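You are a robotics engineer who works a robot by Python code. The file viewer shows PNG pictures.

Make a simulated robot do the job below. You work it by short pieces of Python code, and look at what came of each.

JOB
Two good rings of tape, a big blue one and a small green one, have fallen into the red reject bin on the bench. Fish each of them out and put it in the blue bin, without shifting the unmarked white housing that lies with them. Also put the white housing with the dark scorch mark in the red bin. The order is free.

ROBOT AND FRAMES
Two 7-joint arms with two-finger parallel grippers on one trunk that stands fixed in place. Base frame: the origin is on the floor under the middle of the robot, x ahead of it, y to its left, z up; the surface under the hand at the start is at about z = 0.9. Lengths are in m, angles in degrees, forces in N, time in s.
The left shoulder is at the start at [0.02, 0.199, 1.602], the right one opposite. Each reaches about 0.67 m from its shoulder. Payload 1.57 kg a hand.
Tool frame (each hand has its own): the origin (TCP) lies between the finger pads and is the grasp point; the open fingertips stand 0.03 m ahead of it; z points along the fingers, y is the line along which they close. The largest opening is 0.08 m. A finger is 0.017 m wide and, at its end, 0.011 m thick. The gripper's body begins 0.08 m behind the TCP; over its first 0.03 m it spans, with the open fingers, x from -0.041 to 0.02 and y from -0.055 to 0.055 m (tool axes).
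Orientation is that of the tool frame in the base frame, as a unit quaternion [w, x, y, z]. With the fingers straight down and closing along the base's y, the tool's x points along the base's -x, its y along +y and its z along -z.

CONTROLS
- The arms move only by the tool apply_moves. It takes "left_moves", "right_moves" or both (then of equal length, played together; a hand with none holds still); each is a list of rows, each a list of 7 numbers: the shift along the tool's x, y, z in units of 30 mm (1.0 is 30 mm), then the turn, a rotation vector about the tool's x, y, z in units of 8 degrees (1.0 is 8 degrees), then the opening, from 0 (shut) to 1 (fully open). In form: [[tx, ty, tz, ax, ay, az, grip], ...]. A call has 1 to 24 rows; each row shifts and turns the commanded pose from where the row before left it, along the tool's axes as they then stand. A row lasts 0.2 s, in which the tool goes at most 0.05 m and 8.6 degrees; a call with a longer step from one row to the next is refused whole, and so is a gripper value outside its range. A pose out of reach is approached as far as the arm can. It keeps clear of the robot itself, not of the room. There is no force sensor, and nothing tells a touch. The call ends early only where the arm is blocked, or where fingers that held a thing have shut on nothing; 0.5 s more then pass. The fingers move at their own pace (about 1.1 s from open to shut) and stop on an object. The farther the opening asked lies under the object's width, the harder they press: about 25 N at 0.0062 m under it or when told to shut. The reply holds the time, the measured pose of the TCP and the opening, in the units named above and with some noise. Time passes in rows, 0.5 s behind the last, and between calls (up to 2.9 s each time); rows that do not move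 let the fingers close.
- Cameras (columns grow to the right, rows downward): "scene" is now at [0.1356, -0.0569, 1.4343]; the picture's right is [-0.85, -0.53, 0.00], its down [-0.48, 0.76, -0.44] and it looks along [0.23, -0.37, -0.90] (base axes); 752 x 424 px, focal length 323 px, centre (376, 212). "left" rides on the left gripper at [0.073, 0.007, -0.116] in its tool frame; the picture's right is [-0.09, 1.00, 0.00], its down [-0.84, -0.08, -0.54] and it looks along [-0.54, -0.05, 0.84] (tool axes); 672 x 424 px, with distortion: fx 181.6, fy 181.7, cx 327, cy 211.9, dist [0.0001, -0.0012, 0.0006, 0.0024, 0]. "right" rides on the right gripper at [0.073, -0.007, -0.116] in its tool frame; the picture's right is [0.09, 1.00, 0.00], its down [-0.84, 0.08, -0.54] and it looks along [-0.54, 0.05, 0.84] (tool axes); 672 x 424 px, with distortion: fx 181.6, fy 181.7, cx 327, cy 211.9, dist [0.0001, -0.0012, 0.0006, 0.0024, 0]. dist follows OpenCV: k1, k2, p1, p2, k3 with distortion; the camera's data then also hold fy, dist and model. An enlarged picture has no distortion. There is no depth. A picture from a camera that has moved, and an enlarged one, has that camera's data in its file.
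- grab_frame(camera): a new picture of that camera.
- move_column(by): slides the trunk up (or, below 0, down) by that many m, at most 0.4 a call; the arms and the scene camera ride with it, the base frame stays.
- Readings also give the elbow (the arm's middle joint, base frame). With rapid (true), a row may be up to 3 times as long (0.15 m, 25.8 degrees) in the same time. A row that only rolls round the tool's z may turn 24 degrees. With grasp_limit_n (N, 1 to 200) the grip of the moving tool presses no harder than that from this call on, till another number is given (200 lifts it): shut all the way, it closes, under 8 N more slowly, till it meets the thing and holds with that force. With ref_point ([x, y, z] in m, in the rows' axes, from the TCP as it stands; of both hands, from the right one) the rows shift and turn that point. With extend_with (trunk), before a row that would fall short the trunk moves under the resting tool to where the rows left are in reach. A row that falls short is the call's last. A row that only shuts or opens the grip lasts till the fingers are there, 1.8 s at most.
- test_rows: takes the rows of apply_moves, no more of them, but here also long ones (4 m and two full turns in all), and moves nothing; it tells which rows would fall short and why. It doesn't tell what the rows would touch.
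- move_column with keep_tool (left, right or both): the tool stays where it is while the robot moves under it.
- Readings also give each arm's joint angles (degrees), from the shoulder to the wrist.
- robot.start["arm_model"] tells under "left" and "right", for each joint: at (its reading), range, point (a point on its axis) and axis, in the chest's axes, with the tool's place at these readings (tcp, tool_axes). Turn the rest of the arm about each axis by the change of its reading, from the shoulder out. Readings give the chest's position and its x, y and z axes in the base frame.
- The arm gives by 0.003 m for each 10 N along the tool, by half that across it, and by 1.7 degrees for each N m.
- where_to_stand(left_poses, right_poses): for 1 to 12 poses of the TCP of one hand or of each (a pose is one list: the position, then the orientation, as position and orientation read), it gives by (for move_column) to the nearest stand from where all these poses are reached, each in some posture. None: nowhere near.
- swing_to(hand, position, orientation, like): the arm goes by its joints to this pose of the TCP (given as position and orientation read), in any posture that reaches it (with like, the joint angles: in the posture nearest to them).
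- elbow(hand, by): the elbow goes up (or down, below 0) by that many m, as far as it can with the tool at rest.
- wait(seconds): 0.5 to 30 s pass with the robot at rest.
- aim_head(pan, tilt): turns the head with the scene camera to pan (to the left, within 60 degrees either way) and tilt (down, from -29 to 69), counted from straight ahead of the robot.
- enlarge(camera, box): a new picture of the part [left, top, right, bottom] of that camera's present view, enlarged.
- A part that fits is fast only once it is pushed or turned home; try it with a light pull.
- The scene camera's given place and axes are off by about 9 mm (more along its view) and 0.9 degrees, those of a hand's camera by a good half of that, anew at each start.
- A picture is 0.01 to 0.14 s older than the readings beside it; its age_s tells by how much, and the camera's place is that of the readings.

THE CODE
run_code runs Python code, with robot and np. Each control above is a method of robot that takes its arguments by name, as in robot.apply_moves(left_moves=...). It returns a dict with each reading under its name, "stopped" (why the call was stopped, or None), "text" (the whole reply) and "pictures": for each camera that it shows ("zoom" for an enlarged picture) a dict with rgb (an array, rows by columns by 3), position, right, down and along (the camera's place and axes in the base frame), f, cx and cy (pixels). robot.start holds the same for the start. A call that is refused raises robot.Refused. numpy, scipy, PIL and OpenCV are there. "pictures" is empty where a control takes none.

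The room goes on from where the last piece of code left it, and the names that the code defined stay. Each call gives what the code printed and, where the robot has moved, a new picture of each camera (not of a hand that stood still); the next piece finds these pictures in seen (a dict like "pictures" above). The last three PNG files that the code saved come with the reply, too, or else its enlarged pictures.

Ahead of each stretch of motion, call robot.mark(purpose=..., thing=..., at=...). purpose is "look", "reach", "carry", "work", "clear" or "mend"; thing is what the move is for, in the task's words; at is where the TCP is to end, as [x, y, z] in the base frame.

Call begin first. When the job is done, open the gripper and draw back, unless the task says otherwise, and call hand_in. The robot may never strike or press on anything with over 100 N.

Request:
begin()

```text
The code runs in /workdir/runs/start0.
time_s: 0.0
left_position: [0.3982, 0.2959, 1.3229]
left_orientation: [0.0, 0.0, 1.0, 0.0]
left_width: 0.0799
left_joint angles: [63.6, 47.9, -63.3, 75.8, 71.6, -91.8, 23.5]
left_elbow: [0.1867, 0.3594, 1.5328]
right_position: [0.2399, -0.2886, 1.2591]
right_orientation: [0.0, -0.001, 1.0, 0.0]
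right_width: 0.0802
right_joint angles: [5.9, 64.5, -26.3, 120.9, 58.4, -87.6, 38.8]
right_elbow: [0.0538, -0.4101, 1.4932]
trunk travel left (down, up): [-0.977, 0.263]
chest position: [0.0007, -0.0006, 1.6018]
chest axes: [[1.0, 0.0004, 0.0], [-0.0004, 1.0, 0.0], [0.0, 0.0, 1.0]]
head pan, tilt: [-57.8, 64.2]
at 0 s; pictures: scene, right, left
```

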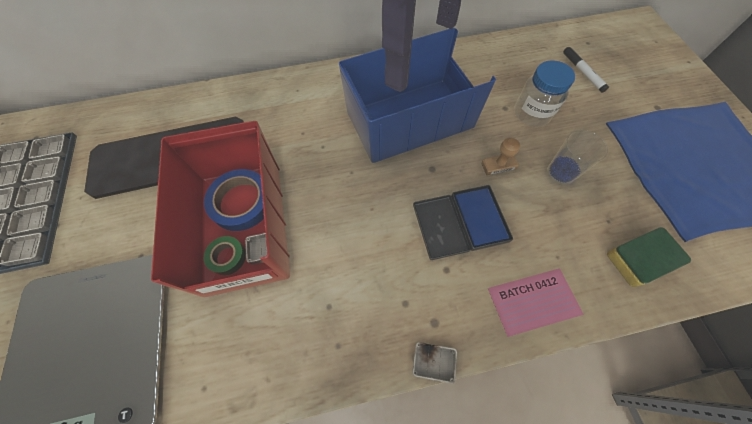

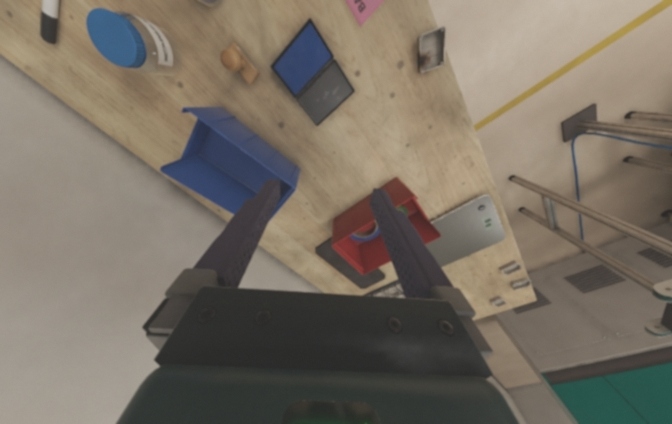

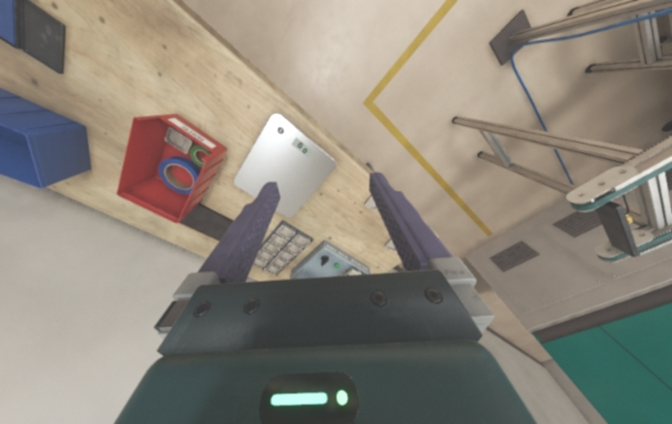

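```python
import numpy as np, cv2
from PIL import Image
S=robot.start
print(S.keys())
for k,p in S['pictures'].items():
    print(k,{a:b for a,b in p.items() if a!='rgb'})
print(S['arm_model'])
a=robot.enlarge(camera='scene',box=[140,110,320,310])
b=robot.enlarge(camera='scene',box=[385,320,485,400])
c=robot.enlarge(camera='left',box=[100,100,240,235])
print({k:v for k,v in c['pictures']['zoom'].items() if k!='rgb'}, c['pictures']['zoom']['rgb'].shape)
```

```text
dict_keys(['stopped', 'text', 'time_s', 'left_position', 'left_orientation', 'left_width', 'left_joint angles', 'left_elbow', 'right_position', 'right_orientation', 'right_width', 'right_joint angles', 'right_elbow', 'trunk travel left (down, up)', 'chest position', 'chest axes', 'head pan, tilt', 'pictures', 'arm_model'])
scene {'position': array([ 0.1356, -0.0569,  1.4343]), 'right': array([-0.8463, -0.5327,  0.    ]), 'down': array([-0.4796,  0.762 , -0.4352]), 'along': array([ 0.2318, -0.3683, -0.9003]), 'f': 322.8, 'cx': 376.0, 'cy': 212.0, 'age_s': 0.035}
right {'position': array([ 0.1661, -0.2968,  1.3743]), 'right': array([-9.280e-02,  9.957e-01, -5.000e-04]), 'down': array([0.8366, 0.0782, 0.5421]), 'along': array([ 0.5397,  0.0499, -0.8403]), 'f': 181.6, 'cx': 327.0, 'cy': 211.9, 'fy': 181.7, 'dist': array([ 0.0001, -0.0012,  0.0006,  0.0024,  0.    ]), 'model': 'radial', 'age_s': 0.023}
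left {'position': array([0.323 , 0.3032, 1.4384]), 'right': array([ 0.0922,  0.9957, -0.0013]), 'down': array([ 0.8367, -0.0769,  0.5421]), 'along': array([ 0.5398, -0.0511, -0.8403]), 'f': 181.6, 'cx': 327.0, 'cy': 211.9, 'fy': 181.7, 'dist': array([ 0.0001, -0.0012,  0.0006,  0.0024,  0.    ]), 'model': 'radial', 'age_s': 0.037}
{'left': {'at': [63.61, 47.86, -63.29, 75.78, 71.59, -91.81, 23.52], 'range': [[-66.0, 170.0], [-23.0, 147.0], [-147.0, 147.0], [2.0, 144.0], [-164.0, 164.0], [-115.0, 115.0], [-172.0, 172.0]], 'point': [[0.02, 0.1378, 0.0], [0.02, 0.1989, 0.0], [0.0631, 0.2521, -0.0214], [0.1846, 0.3606, -0.0685], [0.2595, 0.3551, -0.0745], [0.3971, 0.2952, -0.0698], [0.3971, 0.2952, -0.1248]], 'axis': [[0.0, -1.0, 0.0], [0.4444, 0.0, 0.8958], [-0.6011, -0.7415, 0.2982], [-0.0984, -0.3016, -0.9483], [-0.9165, 0.3988, -0.0317], [-0.399, -0.9169, 0.0], [0.0, 0.0001, 1.0]], 'slides': [False, False, False, False, False, False, False], 'tcp': [0.3971, 0.2952, -0.2798], 'tool_axes': [[-1.0, -0.0001, 0.0], [-0.0001, 1.0, -0.0001], [0.0, -0.0001, -1.0]]}, 'right': {'at': [5.94, 64.53, -26.26, 120.88, 58.38, -87.63, 38.76], 'range': [[-66.0, 170.0], [-23.0, 147.0], [-147.0, 147.0], [2.0, 144.0], [-164.0, 164.0], [-115.0, 115.0], [-172.0, 172.0]], 'point': [[0.02, -0.1378, 0.0], [0.02, -0.1989, 0.0], [0.0232, -0.2637, -0.0307], [0.0551, -0.4099, -0.1103], [0.1236, -0.3834, -0.127], [0.2405, -0.2893, -0.1332], [0.2405, -0.2893, -0.1882]], 'axis': [[0.0, -1.0, 0.0], [-0.9946, 0.0, -0.1034], [0.0445, -0.9028, -0.4277], [0.3563, -0.3856, 0.8511], [0.7782, 0.6266, -0.0418], [0.6272, -0.7788, 0.0006], [0.0, -0.0008, -1.0]], 'slides': [False, False, False, False, False, False, False], 'tcp': [0.2405, -0.2894, -0.3432], 'tool_axes': [[-1.0, -0.0015, 0.0], [-0.0015, 1.0, -0.0008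], [0.0, -0.0008, -1.0]]}}
{'position': array([0.323 , 0.3032, 1.4384]), 'right': array([ 0.0922,  0.9957, -0.0013]), 'down': array([ 0.8367, -0.0769,  0.5421]), 'along': array([ 0.5398, -0.0511, -0.8403]), 'f': 562.1, 'cx': 827.8, 'cy': 350.9, 'age_s': 0.037} (422, 672, 3)
at 0 s; pictures: 002_zoom.png, 003_zoom.png, 004_zoom.png
```

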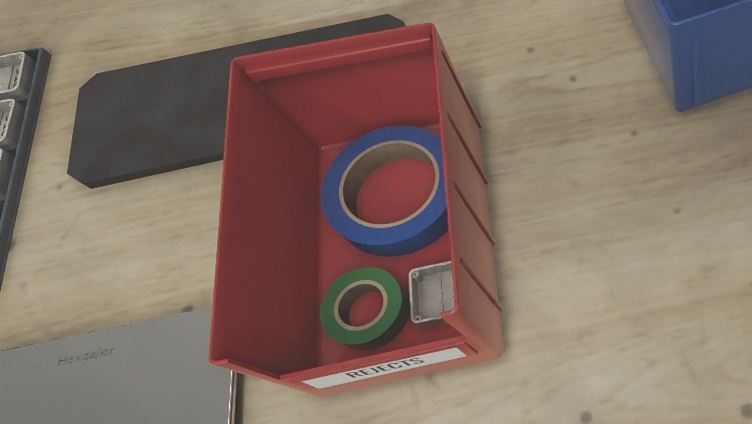

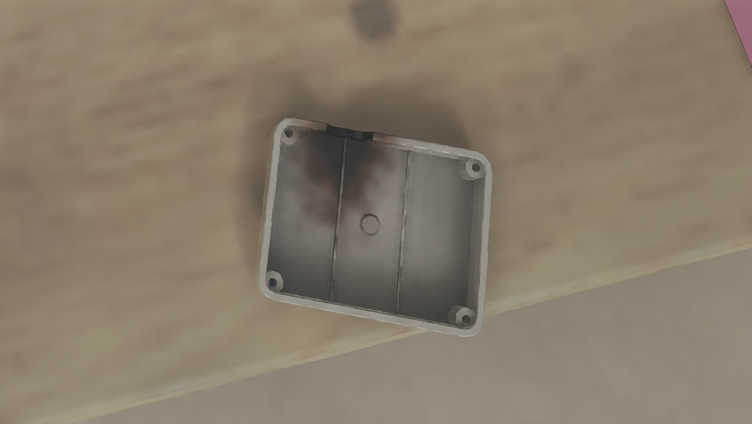

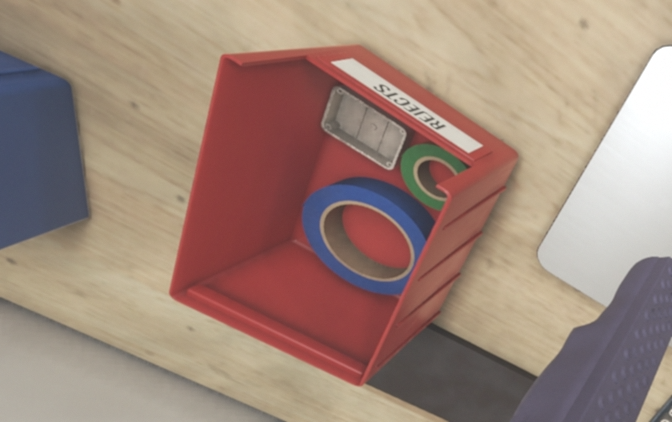

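```python
from scipy.spatial.transform import Rotation as Rot
from scipy.optimize import least_squares
np.set_printoptions(precision=4,suppress=True)
def ray(p,u,v):
    fy=p.get('fy',p['f'])
    if 'dist' in p:
        K=np.array([[p['f'],0,p['cx']],[0,fy,p['cy']],[0,0,1]])
        x,y=cv2.undistortPoints(np.array([[[u,v]]],float),K,np.array(p['dist'],float))[0,0]
    else:
        x=(u-p['cx'])/p['f'];y=(v-p['cy'])/fy
    d=np.array(p['along'])+x*np.array(p['right'])+y*np.array(p['down'])
    return np.array(p['position']),d/np.linalg.norm(d)
def onz(p,u,v,z):
    o,d=ray(p,u,v);return o+d*(z-o[2])/d[2]
def proj(p,X):
    X=np.atleast_2d(X)-np.array(p['position'])
    c=np.stack([X@p['right'],X@p['down'],X@p['along']],1)
    fy=p.get('fy',p['f'])
    if 'dist' in p:
        K=np.array([[p['f'],0,p['cx']],[0,fy,p['cy']],[0,0,1]])
        return cv2.projectPoints(c,np.zeros(3),np.zeros(3),K,np.array(p['dist'],float))[0][:,0]
    return np.stack([p['cx']+p['f']*c[:,0]/c[:,2],p['cy']+fy*c[:,1]/c[:,2]],1)
def tri(obs):
    A=np.zeros((3,3));b=np.zeros(3);R=[]
    for p,u,v in obs:
        o,d=ray(p,u,v);M=np.eye(3)-np.outer(d,d);A+=M;b+=M@o;R.append((o,M))
    X=np.linalg.solve(A,b)
    return X,[round(float(np.linalg.norm(M@(X-o))),4) for o,M in R]
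def zoom(cam,box):
    return robot.enlarge(camera=cam,box=box)['pictures']['zoom']
def save(p,name,s=2):
    im=p['rgb'] if isinstance(p,dict) else p
    Image.fromarray(cv2.resize(np.ascontiguousarray(im),None,fx=s,fy=s,interpolation=cv2.INTER_CUBIC)).save(name)
zs=a['pictures']['zoom'];zh=b['pictures']['zoom'];zl=c['pictures']['zoom']
zr=zoom('right',[310,165,460,285])
save(zs,'zs.png');save(zl,'zl.png');save(zr,'zr.png')
```

```text
at 0 s; pictures: zs.png, zl.png, zr.png
```

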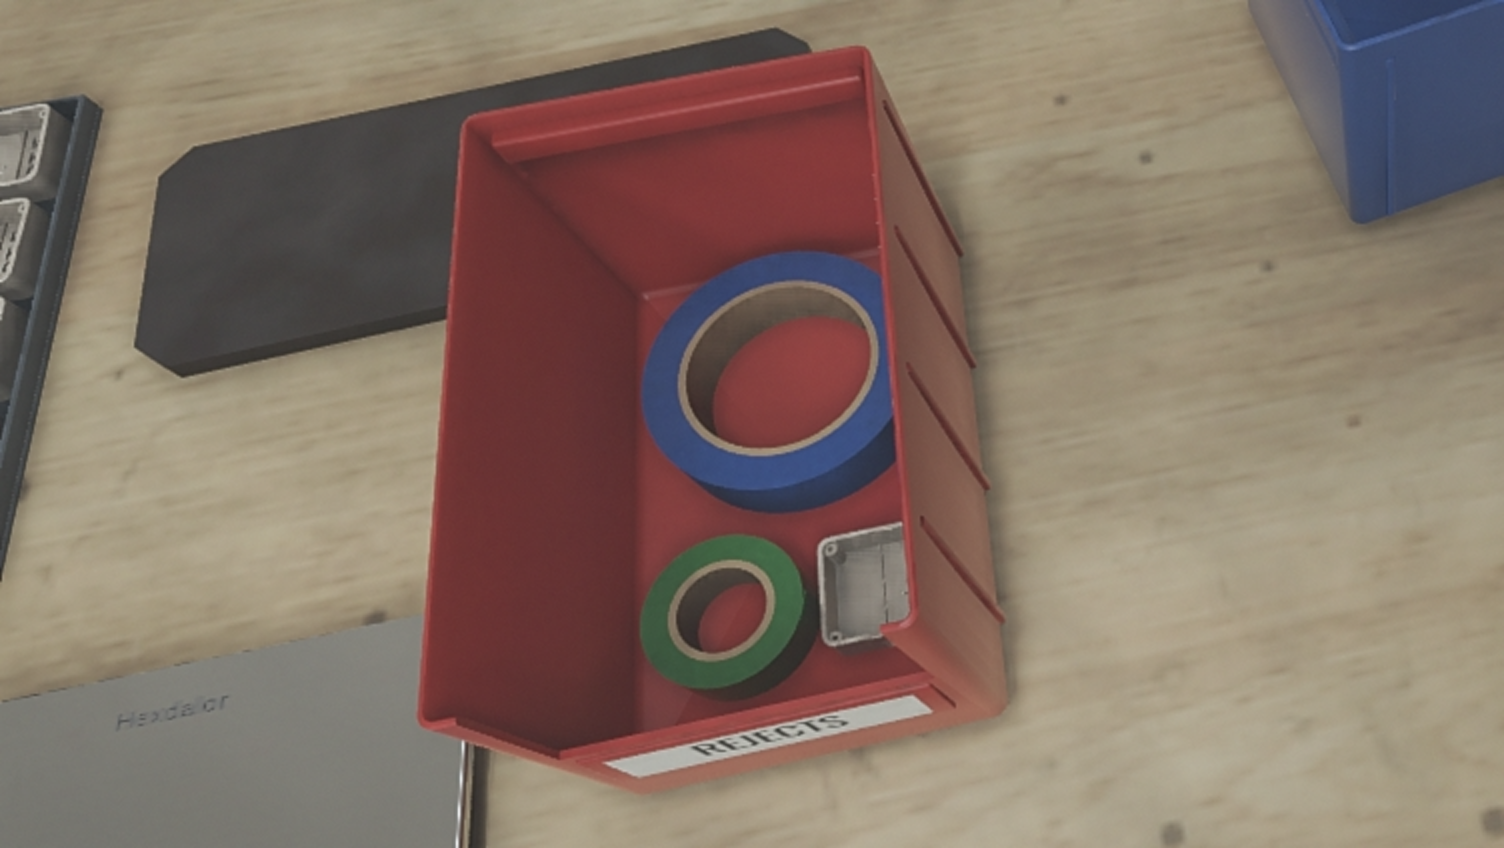

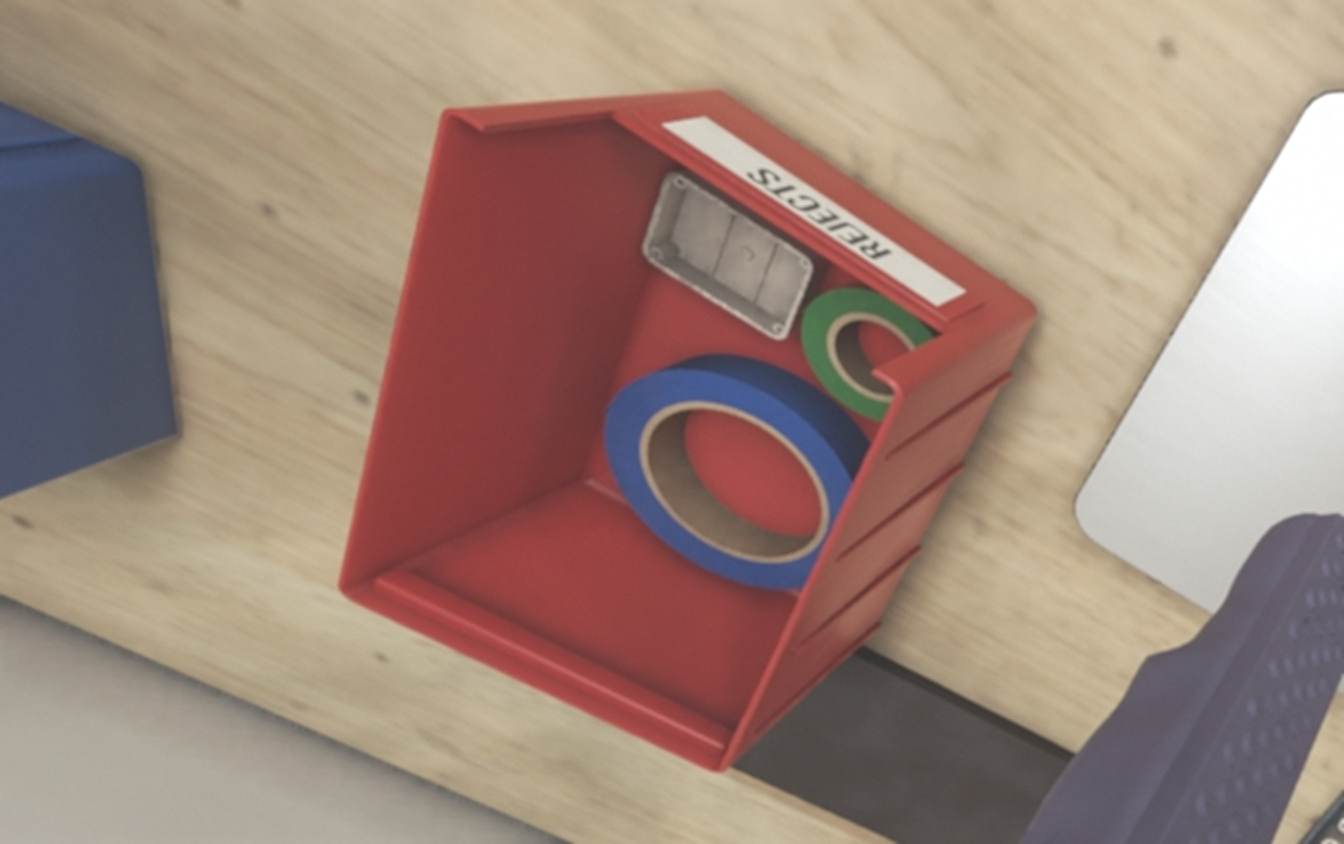

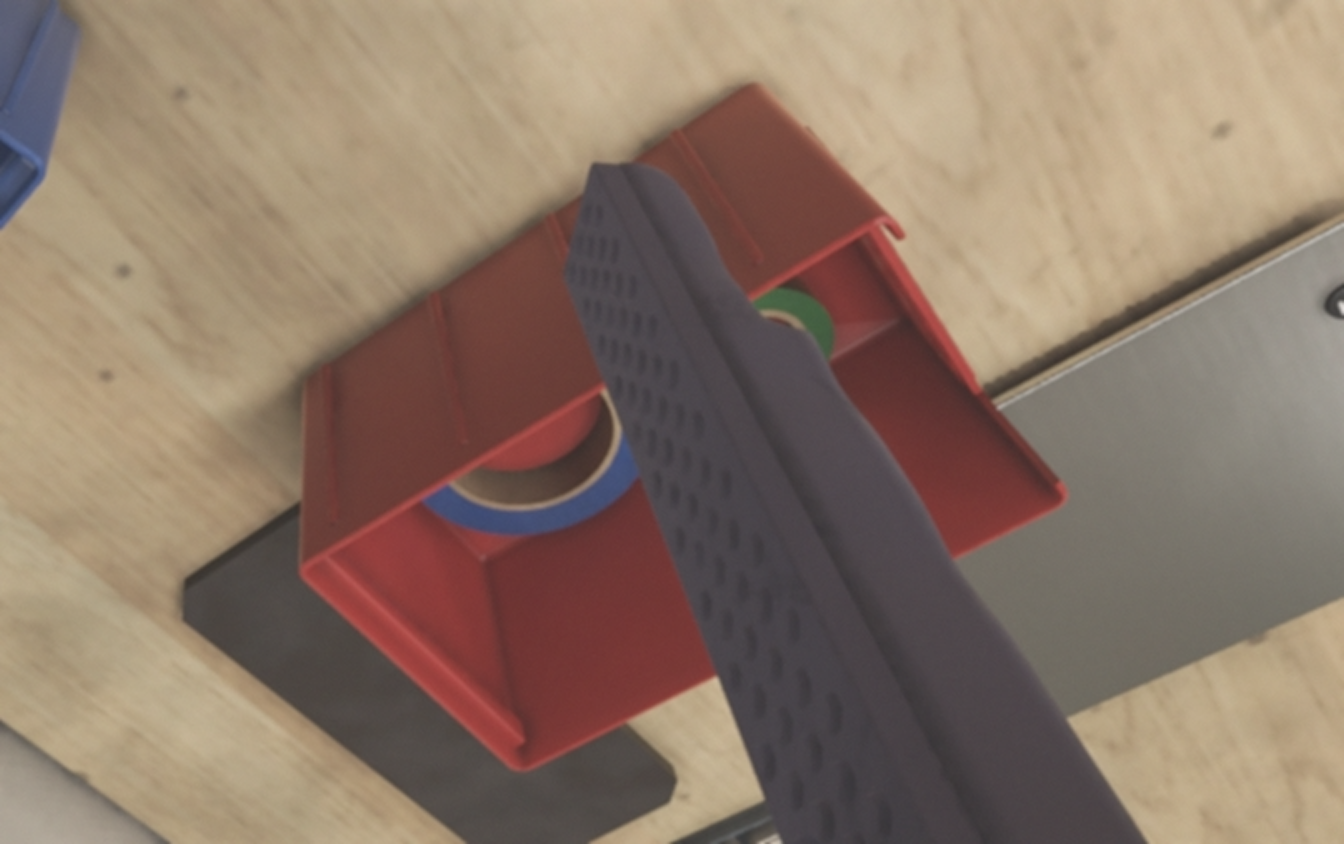

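```python
def h(p,u,v): return (p,u/2,v/2)
F={
'BL':[h(zs,466,120),h(zl,722,768),h(zr,520,768)],
'BR':[h(zs,866,48),h(zl,342,588),h(zr,303,572)],
'FR':[h(zs,913,625),h(zl,445,112),h(zr,885,218)],
'FL':[h(zs,421,724),h(zl,901,390),h(zr,1066,494)],
'FRb':[h(zs,1004,712),h(zl,720,91),h(zr,755,83)],
'FLb':[h(zs,640,793),h(zl,1035,310)],
'BLin':[h(zs,644,296),h(zr,485,558)],
'spot1':[h(zs,1354,421),h(zl,268,211),h(zr,180,93)],
'spot2':[h(zs,1146,158),h(zl,360,397),h(zr,123,271)],
'spot3':[h(zs,1061,100),h(zr,106,376)],
'hous1':[h(zs,831,549),h(zl,776,328)],
'hous2':[h(zs,835,637),h(zl,805,262)],
'bluebin_b':[h(zs,1362,222),h(zl,178,434)],
'lowfront':[h(zs,560,752),h(zl,938,333)],
}
for k,o in F.items(): print(k,*tri(o))
zbs=zoom('scene',[325,20,515,175]);zbr=zoom('right',[150,95,310,230]);zhr=zoom('right',[395,15,470,85])
save(zbs,'a.png');save(zbr,'b.png');save(zhr,'c.png')
```

```text
BL [ 0.5895 -0.1518  1.0276] [0.0026, 0.0053, 0.0027]
BR [ 0.4855 -0.2539  1.031 ] [0.0028, 0.0049, 0.003]
FR [ 0.3258 -0.0924  1.029 ] [0.0016, 0.0023, 0.0039]
FL [0.4286 0.0107 1.0268] [0.0011, 0.0035, 0.0024]
FRb [ 0.33   -0.0923  0.9069] [0.0027, 0.0037, 0.0052]
FLb [0.4262 0.0045 0.9039] [0.0007, 0.0007]
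BLin [ 0.5748 -0.1539  0.9203] [0.0015, 0.0015]
spot1 [ 0.3325 -0.3012  0.9022] [0.0526, 0.0231, 0.0295]
spot2 [ 0.4364 -0.3325  0.9107] [0.0032, 0.004, 0.0033]
spot3 [ 0.4851 -0.3363  0.922 ] [0.0011, 0.0011]
hous1 [ 0.421  -0.107   0.9207] [0.0021, 0.0021]
hous2 [ 0.3953 -0.0803  0.9199] [0.0022, 0.0022]
bluebin_b [ 0.3868 -0.3789  0.9164] [0.0552, 0.0552]
lowfront [0.4184 0.0011 0.9755] [0.0016, 0.0016]
at 0 s; pictures: a.png, b.png, c.png
```

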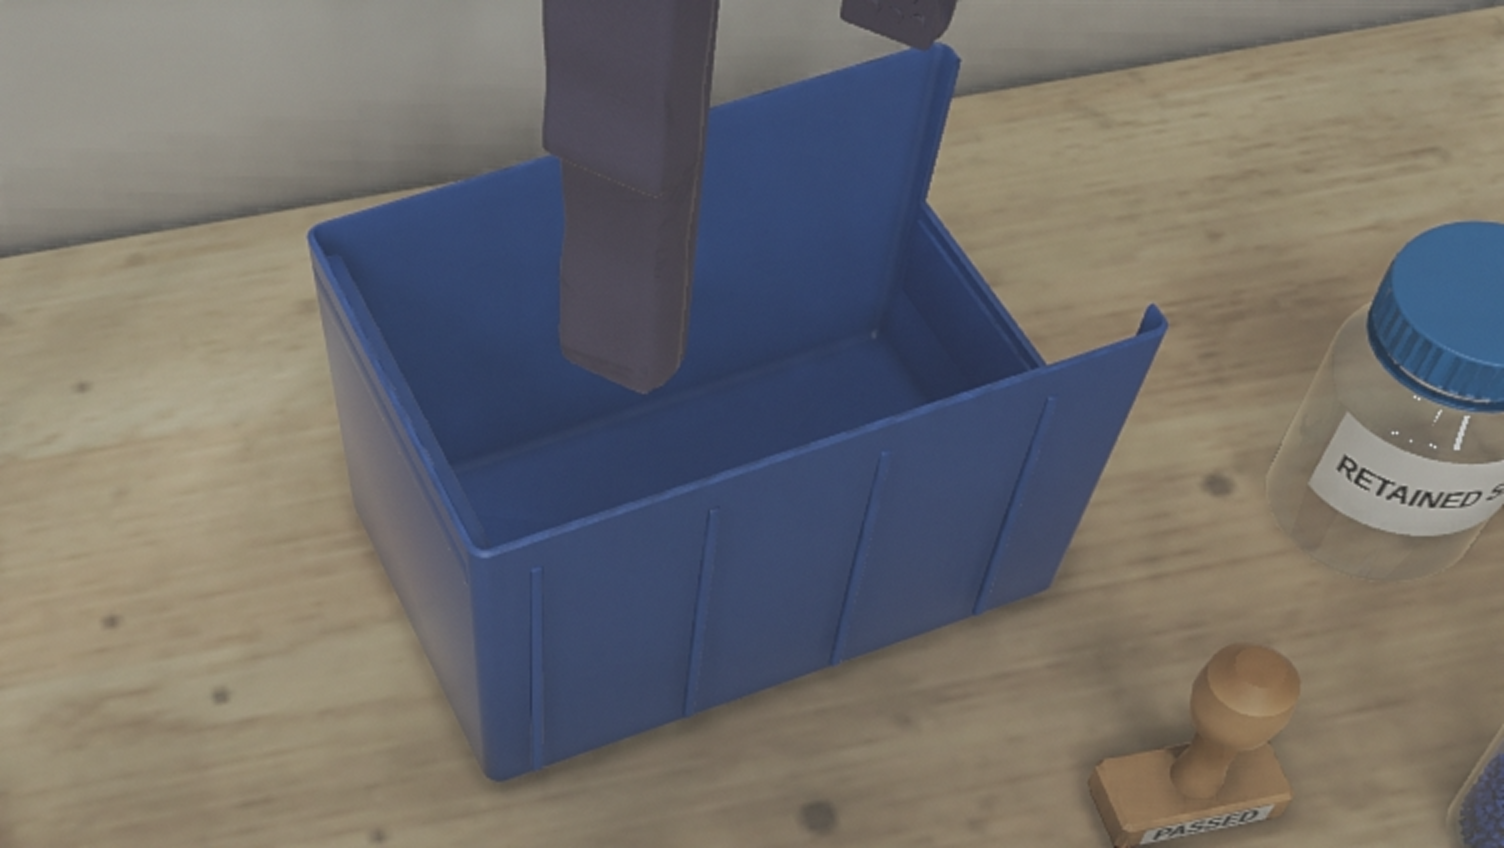

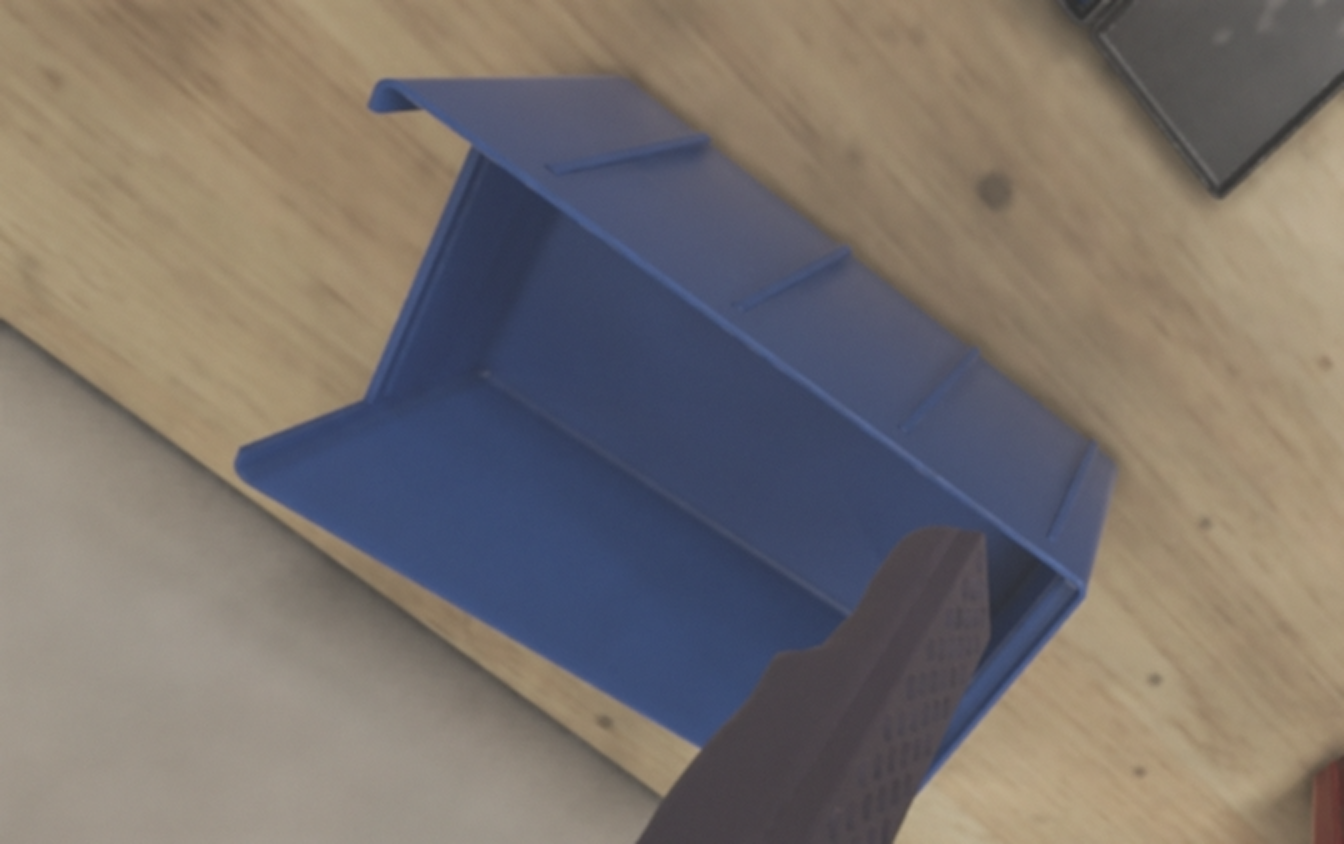

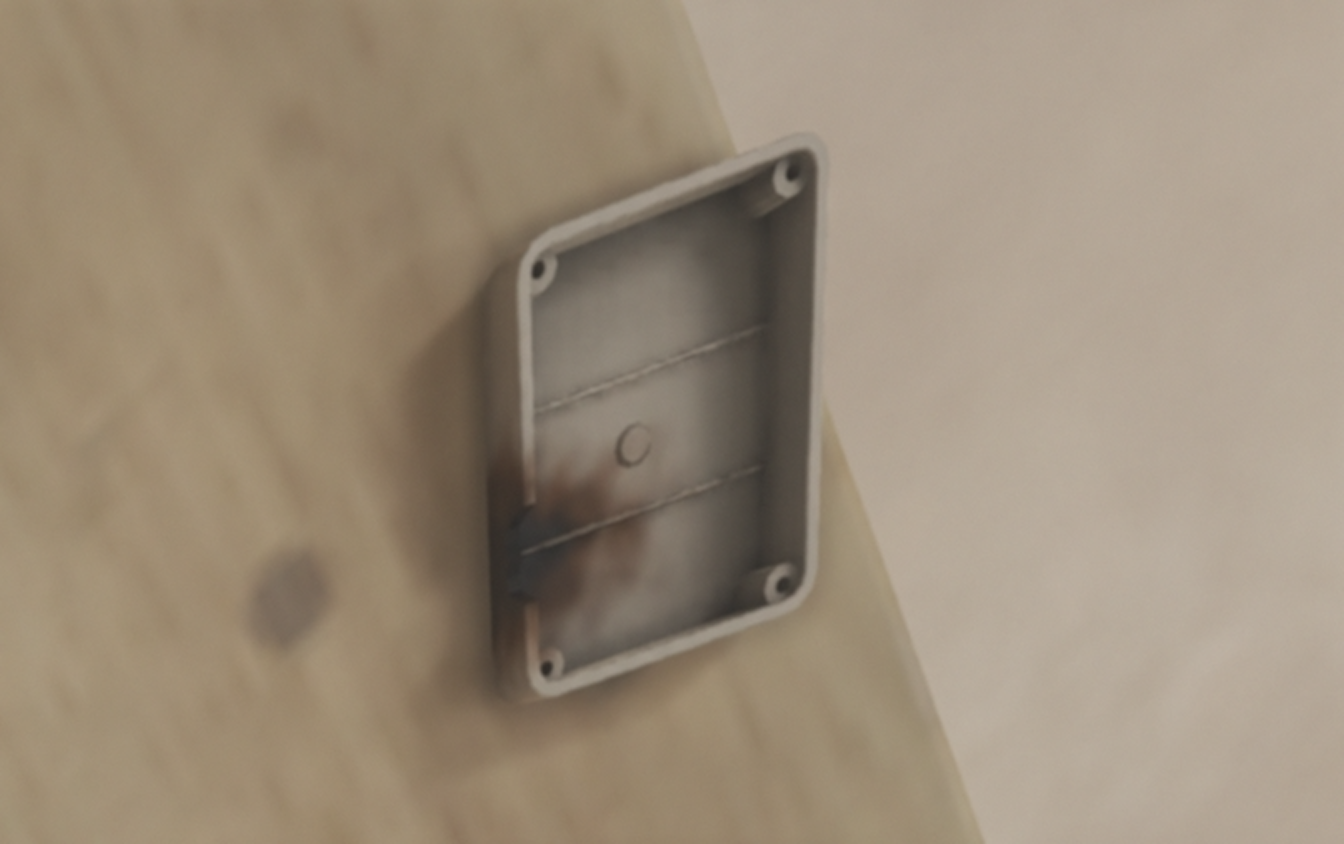

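```python
F.pop('spot1');F.pop('bluebin_b')
F.update({
'spot1':[h(zs,1354,421),h(zr,180,93)][:1],
'spot4':[h(zs,1268,266),h(zl,268,211),h(zr,180,93),h(zbr,1205,524),h(zbs,378,835)],
'bBL':[h(zbs,481,554),h(zbr,1082,588)],
'bFL':[h(zbs,1163,328),h(zbr,384,83)],
'bFR':[h(zbs,940,46),h(zbr,238,470)],
'bin_in':[h(zbs,875,334),h(zbr,484,374)],
'bspot':[h(zbs,818,817),h(zbr,995,190)],
'bFLb':[h(zbs,1050,590),h(zbr,627,77)],
'h1':[(zh,289,133),h(zhr,547,667)],
'h2':[(zh,476,167.5),h(zhr,538,269)],
'h3':[(zh,465.5,319),h(zhr,793,173)],
'h4':[(zh,272.5,281.5),h(zhr,785,584)],
'hc':[(zh,370,223.5),h(zhr,634,444)],
'hspot':[(zh,374,17),h(zhr,288,597)],
})
F.pop('spot1')
F['spot2']+= [h(zbs,221,695),h(zbr,1155,680)]
F['spot3']+= [h(zbs,111,621),h(zbr,1139,772)]
for k,o in F.items(): print(k,*tri(o))
z1=zoom('right',[470,240,560,320]);z2=zoom('scene',[0,125,110,275]);z3=zoom('left',[240,160,420,290])
```

```text
BL [ 0.5895 -0.1518  1.0276] [0.0026, 0.0053, 0.0027]
BR [ 0.4855 -0.2539  1.031 ] [0.0028, 0.0049, 0.003]
FR [ 0.3258 -0.0924  1.029 ] [0.0016, 0.0023, 0.0039]
FL [0.4286 0.0107 1.0268] [0.0011, 0.0035, 0.0024]
FRb [ 0.33   -0.0923  0.9069] [0.0027, 0.0037, 0.0052]
FLb [0.4262 0.0045 0.9039] [0.0007, 0.0007]
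BLin [ 0.5748 -0.1539  0.9203] [0.0015, 0.0015]
spot2 [ 0.4361 -0.3324  0.9126] [0.0027, 0.0052, 0.0026, 0.003, 0.0027]
spot3 [ 0.4851 -0.3364  0.9218] [0.0011, 0.0011, 0.0009, 0.0009]
hous1 [ 0.421  -0.107   0.9207] [0.0021, 0.0021]
hous2 [ 0.3953 -0.0803  0.9199] [0.0022, 0.0022]
lowfront [0.4184 0.0011 0.9755] [0.0016, 0.0016]
spot4 [ 0.355  -0.3133  0.9123] [0.0031, 0.0049, 0.0029, 0.0034, 0.0031]
bBL [ 0.3288 -0.3461  1.0424] [0.0011, 0.0011]
bFL [ 0.1989 -0.5122  1.0591] [0.0032, 0.0032]
bFR [ 0.3027 -0.578   1.0688] [0.0003, 0.0003]
bin_in [ 0.3035 -0.5752  0.9582] [0.002, 0.002]
bspot [ 0.2279 -0.394   0.9284] [0.0033, 0.0033]
bFLb [ 0.2013 -0.5091  0.9463] [0.0045, 0.0045]
h1 [ 0.1036 -0.1154  0.9219] [0.0048, 0.0048]
h2 [ 0.0565 -0.1348  0.9221] [0.0054, 0.0054]
h3 [ 0.0423 -0.1001  0.921 ] [0.0055, 0.0055]
h4 [ 0.0895 -0.0807  0.9214] [0.0049, 0.0049]
hc [ 0.0731 -0.108   0.9119] [0.0052, 0.0052]
hspot [ 0.0971 -0.1573  0.9106] [0.0049, 0.0049]
at 0 s; pictures: 009_zoom.png, 010_zoom.png, 011_zoom.png
```

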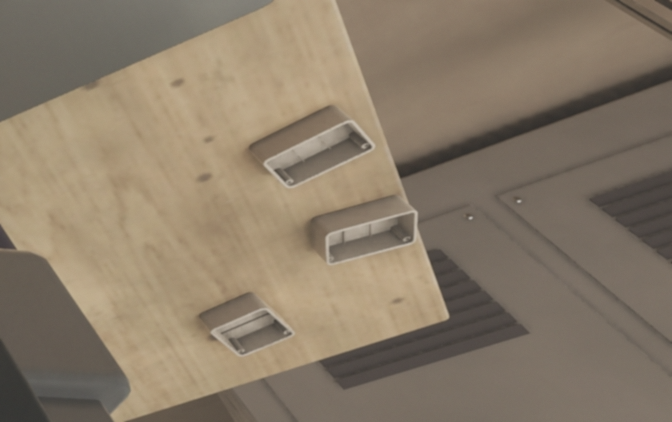

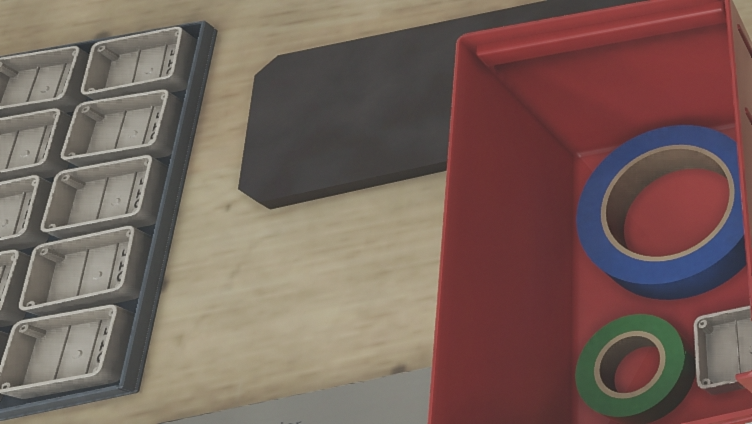

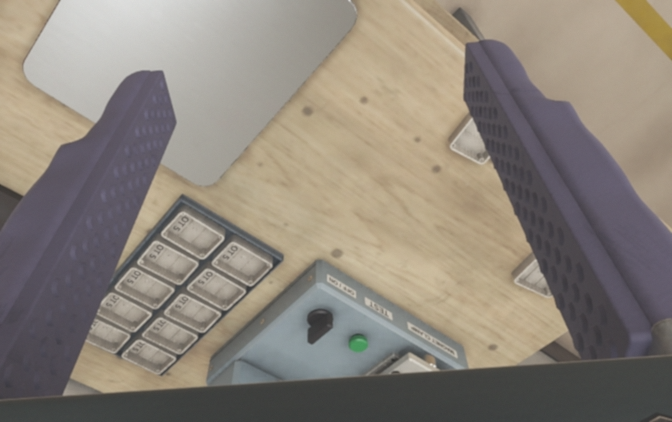

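```python
def camname(p):
    if 'cam' in p: return p['cam']
    for k,q in S['pictures'].items():
        if np.linalg.norm(np.array(p['position'])-q['position'])<0.01: return k
def corr(p,x):
    R=np.stack([p['right'],p['down'],p['along']],1)
    U,_,Vt=np.linalg.svd(R);R=U@Vt
    R2=R@Rot.from_rotvec(x[:3]).as_matrix()
    q=dict(p);q['right'],q['down'],q['along']=R2.T;q['position']=np.array(p['position'])+R@x[3:]
    return q
F['s5']=[(z1,177,83),(z3,364,100)]
F['s6']=[(z1,208,140),(z3,417,139)]
F['s7']=[(z1,204,177),(z3,437,169)]
for k in ['s5','s6','s7']: print(k,tri(F[k]))
cams=['scene','left','right']
def ortho(p,z,x0,x1,y0,y1,res=0.001):
    xs=np.arange(x1,x0,-res);ys=np.arange(y1,y0,-res)
    Y,X=np.meshgrid(ys,xs)
    P=np.stack([X.ravel(),Y.ravel(),np.full(X.size,z)],1)
    uv=proj(p,P).astype(np.float32).reshape(X.shape+(2,))
    return cv2.remap(p['rgb'],uv[...,0],uv[...,1],cv2.INTER_CUBIC)
def BA(F,groups):
    keys=list(F);X0=np.concatenate([tri(F[k])[0] for k in keys])
    def res(v):
        C={c:v[6*i:6*i+6] for i,c in enumerate(cams)};r=[]
        for c in cams:
            s=1 if c=='scene' else .55
            r+=list(C[c][:3]/np.radians(0.6*s))+list(C[c][3:]/(np.array([.005,.005,.008])*s))
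        X={k:v[18+3*i:21+3*i] for i,k in enumerate(keys)}
        for k in keys:
            for p,u,vv in F[k]:
                o,d=ray(corr(p,C[camname(p)]),u,vv);w=X[k]-o
                r+=list((w-d*(w@d))/0.0008)
        for g in groups:
            zz=np.array([X[k][2] for k in g]);r+=list((zz-zz.mean())/0.0005)
        return np.array(r)
    s=least_squares(res,np.concatenate([np.zeros(18),X0]))
    v=s.x
    return {c:v[6*i:6*i+6] for i,c in enumerate(cams)},{k:v[18+3*i:21+3*i] for i,k in enumerate(keys)},s
groups=[['spot2','spot3','spot4','bspot','hspot','s5','s6','s7'],['BL','BR','FL','FR','bBL','bFL','bFR'],['h1','h2','h3','h4']]
C,X,s=BA(F,groups)
print(s.cost,len(s.fun))
for c in C: print(c,np.degrees(C[c][:3]),C[c][3:])
for k in X: print(k,X[k],tri([(corr(p,C[camname(p)]),u,v) for p,u,v in F[k]])[1])
```

```text
s5 (array([0.5931, 0.3132, 0.9062]), [0.006, 0.006])
s6 (array([0.6437, 0.3656, 0.9069]), [0.0067, 0.0067])
s7 (array([0.6835, 0.387 , 0.9059]), [0.0064, 0.0064])
19.668954344157022 244
scene [-0.5303 -0.5717  0.1908] [-0.0004 -0.0002  0.0089]
left [-0.5118  0.2496  0.2778] [-0.0003  0.001  -0.0016]
right [ 0.3364  0.2045 -0.0767] [ 0.0008 -0.0007 -0.0007]
BL [ 0.5892 -0.1488  1.0266] [0.0006, 0.0006, 0.0001]
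BR [ 0.4868 -0.2512  1.0272] [0.0003, 0.0009, 0.0009]
FR [ 0.3264 -0.0898  1.0271] [0.0012, 0.0008, 0.0006]
FL [0.4286 0.0127 1.0267] [0.0013, 0.0004, 0.0014]
FRb [ 0.3311 -0.089   0.9046] [0.0009, 0.0003, 0.0007]
FLb [0.4292 0.0073 0.9039] [0.0011, 0.0011]
BLin [ 0.5773 -0.1493  0.913 ] [0.0, 0.0]
spot2 [ 0.4383 -0.3294  0.9057] [0.0005, 0.0003, 0.0003, 0.0001, 0.0001]
spot3 [ 0.4928 -0.3351  0.9056] [0.0001, 0.0002, 0.0001, 0.0002]
hous1 [ 0.4233 -0.1032  0.921 ] [0.0, 0.0]
hous2 [ 0.3979 -0.0769  0.9201] [0.0004, 0.0004]
lowfront [0.4211 0.003  0.9747] [0.0001, 0.0001]
spot4 [ 0.3568 -0.3103  0.9057] [0.0001, 0.0001, 0.0003, 0.0001, 0.0002]
bBL [ 0.3342 -0.3465  1.0269] [0.0, 0.0]
bFL [ 0.2033 -0.5322  1.0269] [0.0, 0.0]
bFR [ 0.3193 -0.6139  1.0269] [0.0009, 0.0009]
bin_in [ 0.3165 -0.6014  0.9155] [0.0002, 0.0002]
bspot [ 0.2312 -0.3971  0.9056] [0.0002, 0.0002]
bFLb [ 0.2051 -0.524   0.9124] [0.0007, 0.0007]
h1 [ 0.1036 -0.1118  0.9182] [0.0001, 0.0001]
h2 [ 0.0565 -0.1314  0.9182] [0.0, 0.0]
h3 [ 0.0424 -0.0969  0.9182] [0.0, 0.0]
h4 [ 0.0895 -0.0773  0.9183] [0.0001, 0.0001]
hc [ 0.073  -0.1045  0.9083] [0.0001, 0.0001]
hspot [ 0.0971 -0.1536  0.9056] [0.0002, 0.0002]
s5 [0.5943 0.317  0.9056] [0.0001, 0.0001]
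s6 [0.6456 0.37   0.9057] [0.0005, 0.0005]
s7 [0.6851 0.3912 0.9056] [0.0001, 0.0001]
at 0 s; pictures: none, as the robot has not moved
```

```python
def cc(p,cam=None): return corr(p,C[cam or camname(p)])
zg=zoom('scene',[185,225,285,280]);zb=zoom('scene',[185,160,285,238])
zl2=zoom('left',[150,125,220,200])
save(zg,'a.png');save(zb,'b.png');save(zl2,'c.png')
```

```text
at 0 s; pictures: a.png, b.png, c.png
```

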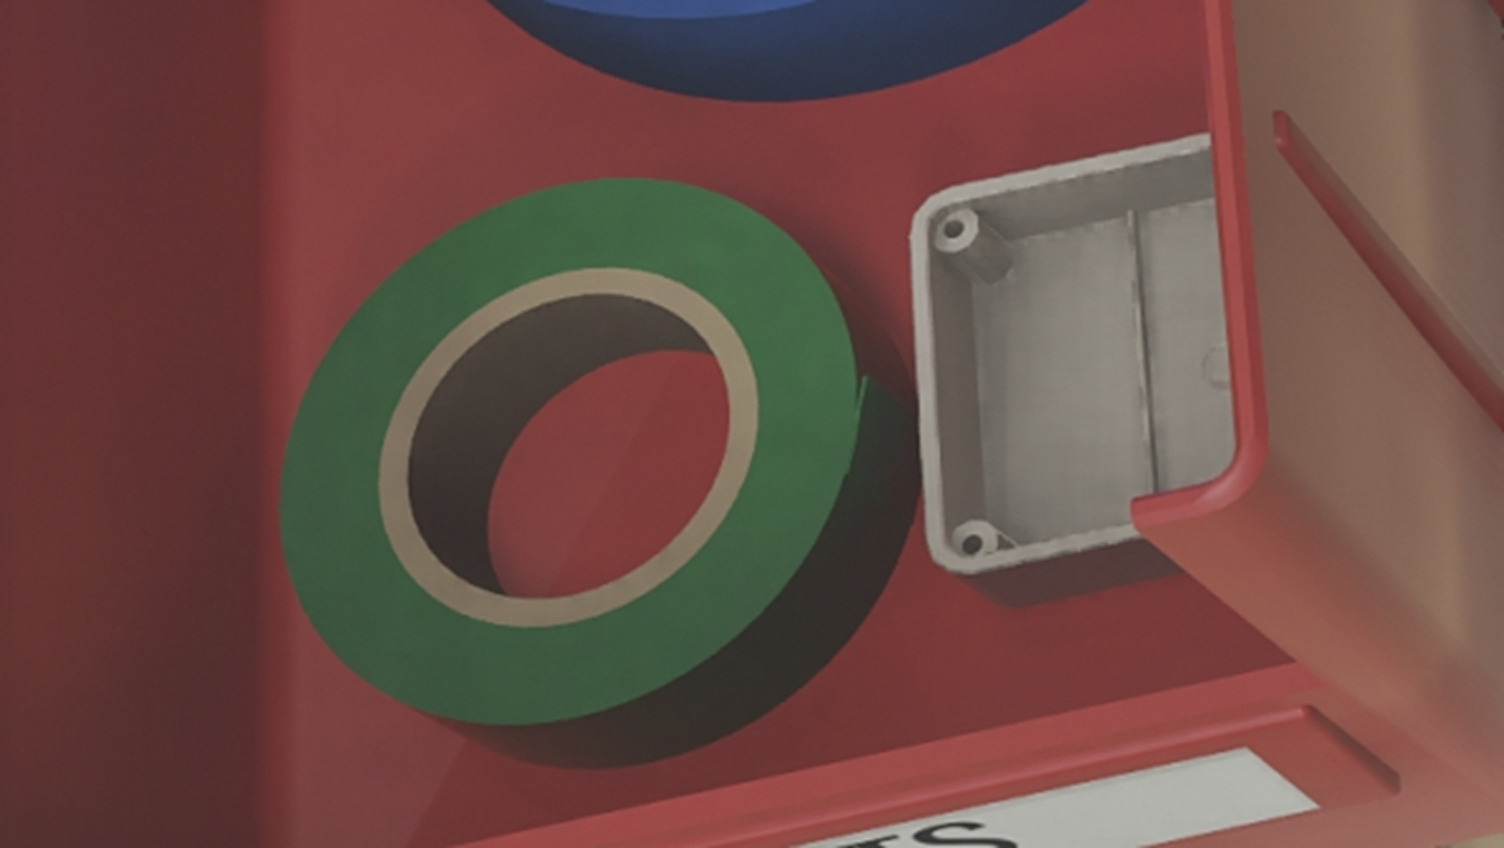

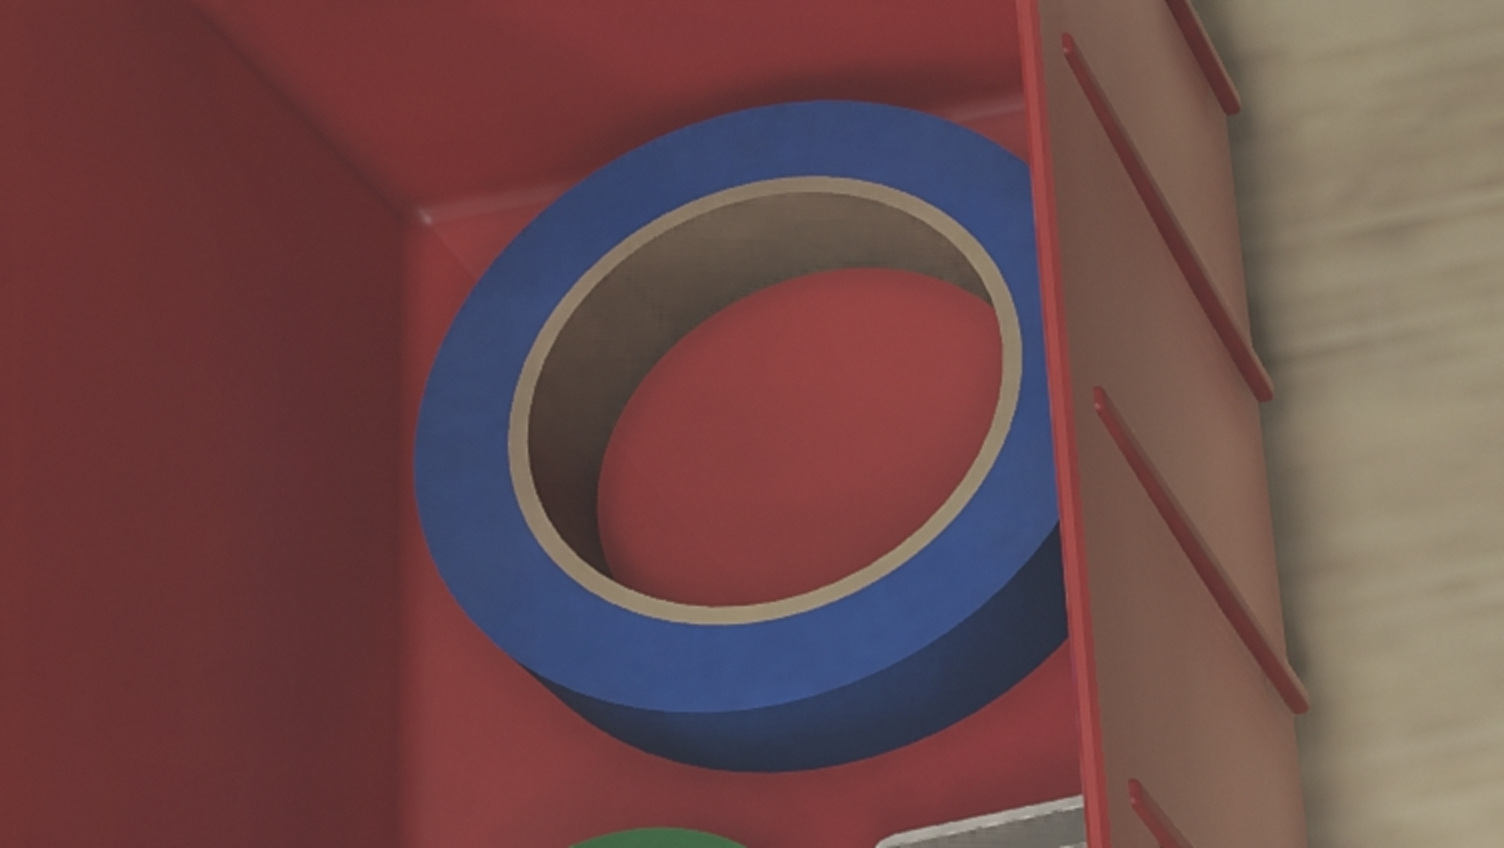

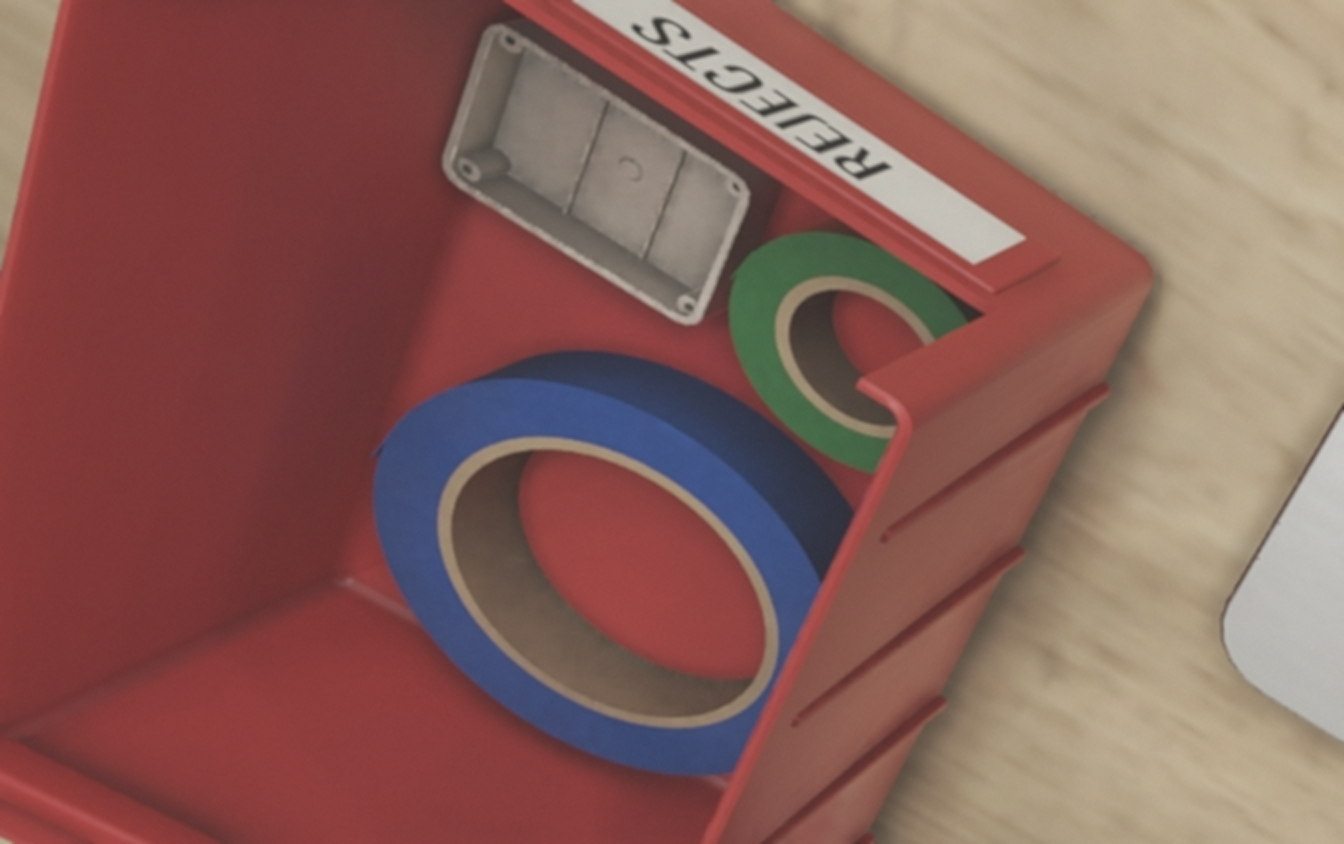

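```python
RO=np.mean([X[k] for k in ['BL','BR','FL','FR']],0);RO[2]=0
RU=X['BL']+X['BR']-X['FL']-X['FR'];RU[2]=0;RU/=np.linalg.norm(RU);RV=np.cross([0,0,1],RU)
def tobin(P): P=np.array(P)-RO;return np.array([P@RU,P@RV,P[2]])
def frombin(u,v,z): return RO+u*RU+v*RV+[0,0,z]
def ringfit(obs,x0):
    # obs: (pic, kind, pts) kind: 0 outer top,1 core outer top,2 inner top,3 outer bottom,4 inner bottom
    def res(v):
        r=[]
        for p,k,pts in obs:
            z=v[2] if k<3 else v[3];R=v[4+[0,1,2,0,2][k]]
            for u,w in pts: r.append(np.linalg.norm(onz(p,u/2,w/2,z)[:2]-v[:2])-R)
        return np.array(r)
    s=least_squares(res,x0);return s.x,np.abs(s.fun).max()
G,e=ringfit([(cc(zg),0,[(281,500),(620,178),(857,400),(520,724),(700,665),(350,318)]),(cc(zg),1,[(379,480),(605,267),(758,410),(535,627)]),(cc(zg),2,[(408,475),(600,294),(730,415),(540,599)]),(cc(zg),3,[(600,769),(800,690)]),(cc(zg),4,[(487,520),(680,351),(550,402)]),
 (cc(zl2),0,[(730,310),(820,232),(800,436),(870,471),(900,255)]),(cc(zl2),1,[(775,325),(835,277),(880,437)]),(cc(zl2),2,[(789,328),(838,290)])],[.44,-.05,.93,.91,.03,.02,.017])
print(G,e,tobin(G[:3]))
B,e=ringfit([(cc(zb),0,[(414,460),(830,100),(700,712),(1028,163),(520,662)]),(cc(zb),1,[(508,440),(810,176),(1022,355),(720,625)]),(cc(zb),2,[(528,435),(808,192),(1002,358),(722,606)]),(cc(zb),3,[(760,772),(1065,638)]),(cc(zb),4,[(598,505),(865,267)]),
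 (cc(zl2),0,[(373,495),(520,378),(690,775),(820,585)]),(cc(zl2),1,[(438,520),(540,436),(779,640),(675,728)]),(cc(zl2),2,[(452,522),(542,449),(766,638),(675,717)])],[.5,-.16,.93,.91,.055,.04,.038])
print(B,e,tobin(B[:3]))
for k in ['BL','BR','FL','FR','FRb','FLb','BLin','hous1','hous2','lowfront']: print(k,tobin(X[k]))
for uv in [(495,22),(443,170),(695,328),(752,188)]: print('hous',tobin(onz(cc(zl2),uv[0]/2,uv[1]/2,.922)))
print('BRin',tobin(onz(cc(zl2),345/2,582/2,.911)))
print('ledge',tobin(tri([(cc(zs),497/2,145/2),(cc(zl),722/2,748/2),(cc(zr),522/2,745/2)])[0]),tobin(tri([(cc(zs),860/2,76/2),(cc(zl),378/2,582/2)])[0]))
print(RO,RU,RV,np.degrees(np.arctan2(RU[1],RU[0])))
for uv in [(276,116),(494,154),(481,338),(257,294)]: print('sc',onz(cc(zh),*uv,.920))
```

```text
[ 0.4396 -0.0618  0.9257  0.9067  0.0308  0.0202  0.0171] 0.0005992826184466199 [-0.0536  0.0276  0.9257]
[ 0.4897 -0.1516  0.9325  0.9077  0.0555  0.0408  0.0376] 0.00047434402927903213 [ 0.0454 -0.0001  0.9325]
BL [0.1137 0.0724 1.0266]
BR [ 0.114  -0.0724  1.0272]
FL [-0.1142  0.0724  1.0267]
FR [-0.1135 -0.0724  1.0271]
FRb [-0.1107 -0.0685  0.9046]
FLb [-0.1099  0.069   0.9039]
BLin [0.1056 0.0636 0.913 ]
hous1 [-0.0357 -0.0131  0.921 ]
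hous2 [-0.0723 -0.0126  0.9201]
lowfront [-0.1126  0.0602  0.9747]
hous [-0.0755 -0.0663  0.922 ]
hous [-0.0325 -0.067   0.922 ]
hous [-0.032  -0.0086  0.922 ]
hous [-0.0757 -0.0085  0.922 ]
BRin [ 0.109  -0.0654  0.911 ]
ledge [0.1085 0.0671 1.0193] [ 0.1094 -0.0671  1.0193]
[ 0.4578 -0.1193  0.    ] [ 0.705  -0.7092  0.    ] [ 0.7092  0.705  -0.    ] -45.17044879655007
sc [ 0.1089 -0.1135  0.92  ]
sc [ 0.0541 -0.1367  0.92  ]
sc [ 0.0374 -0.0949  0.92  ]
sc [ 0.0918 -0.0727  0.92  ]
at 0 s; pictures: none, as the robot has not moved
```

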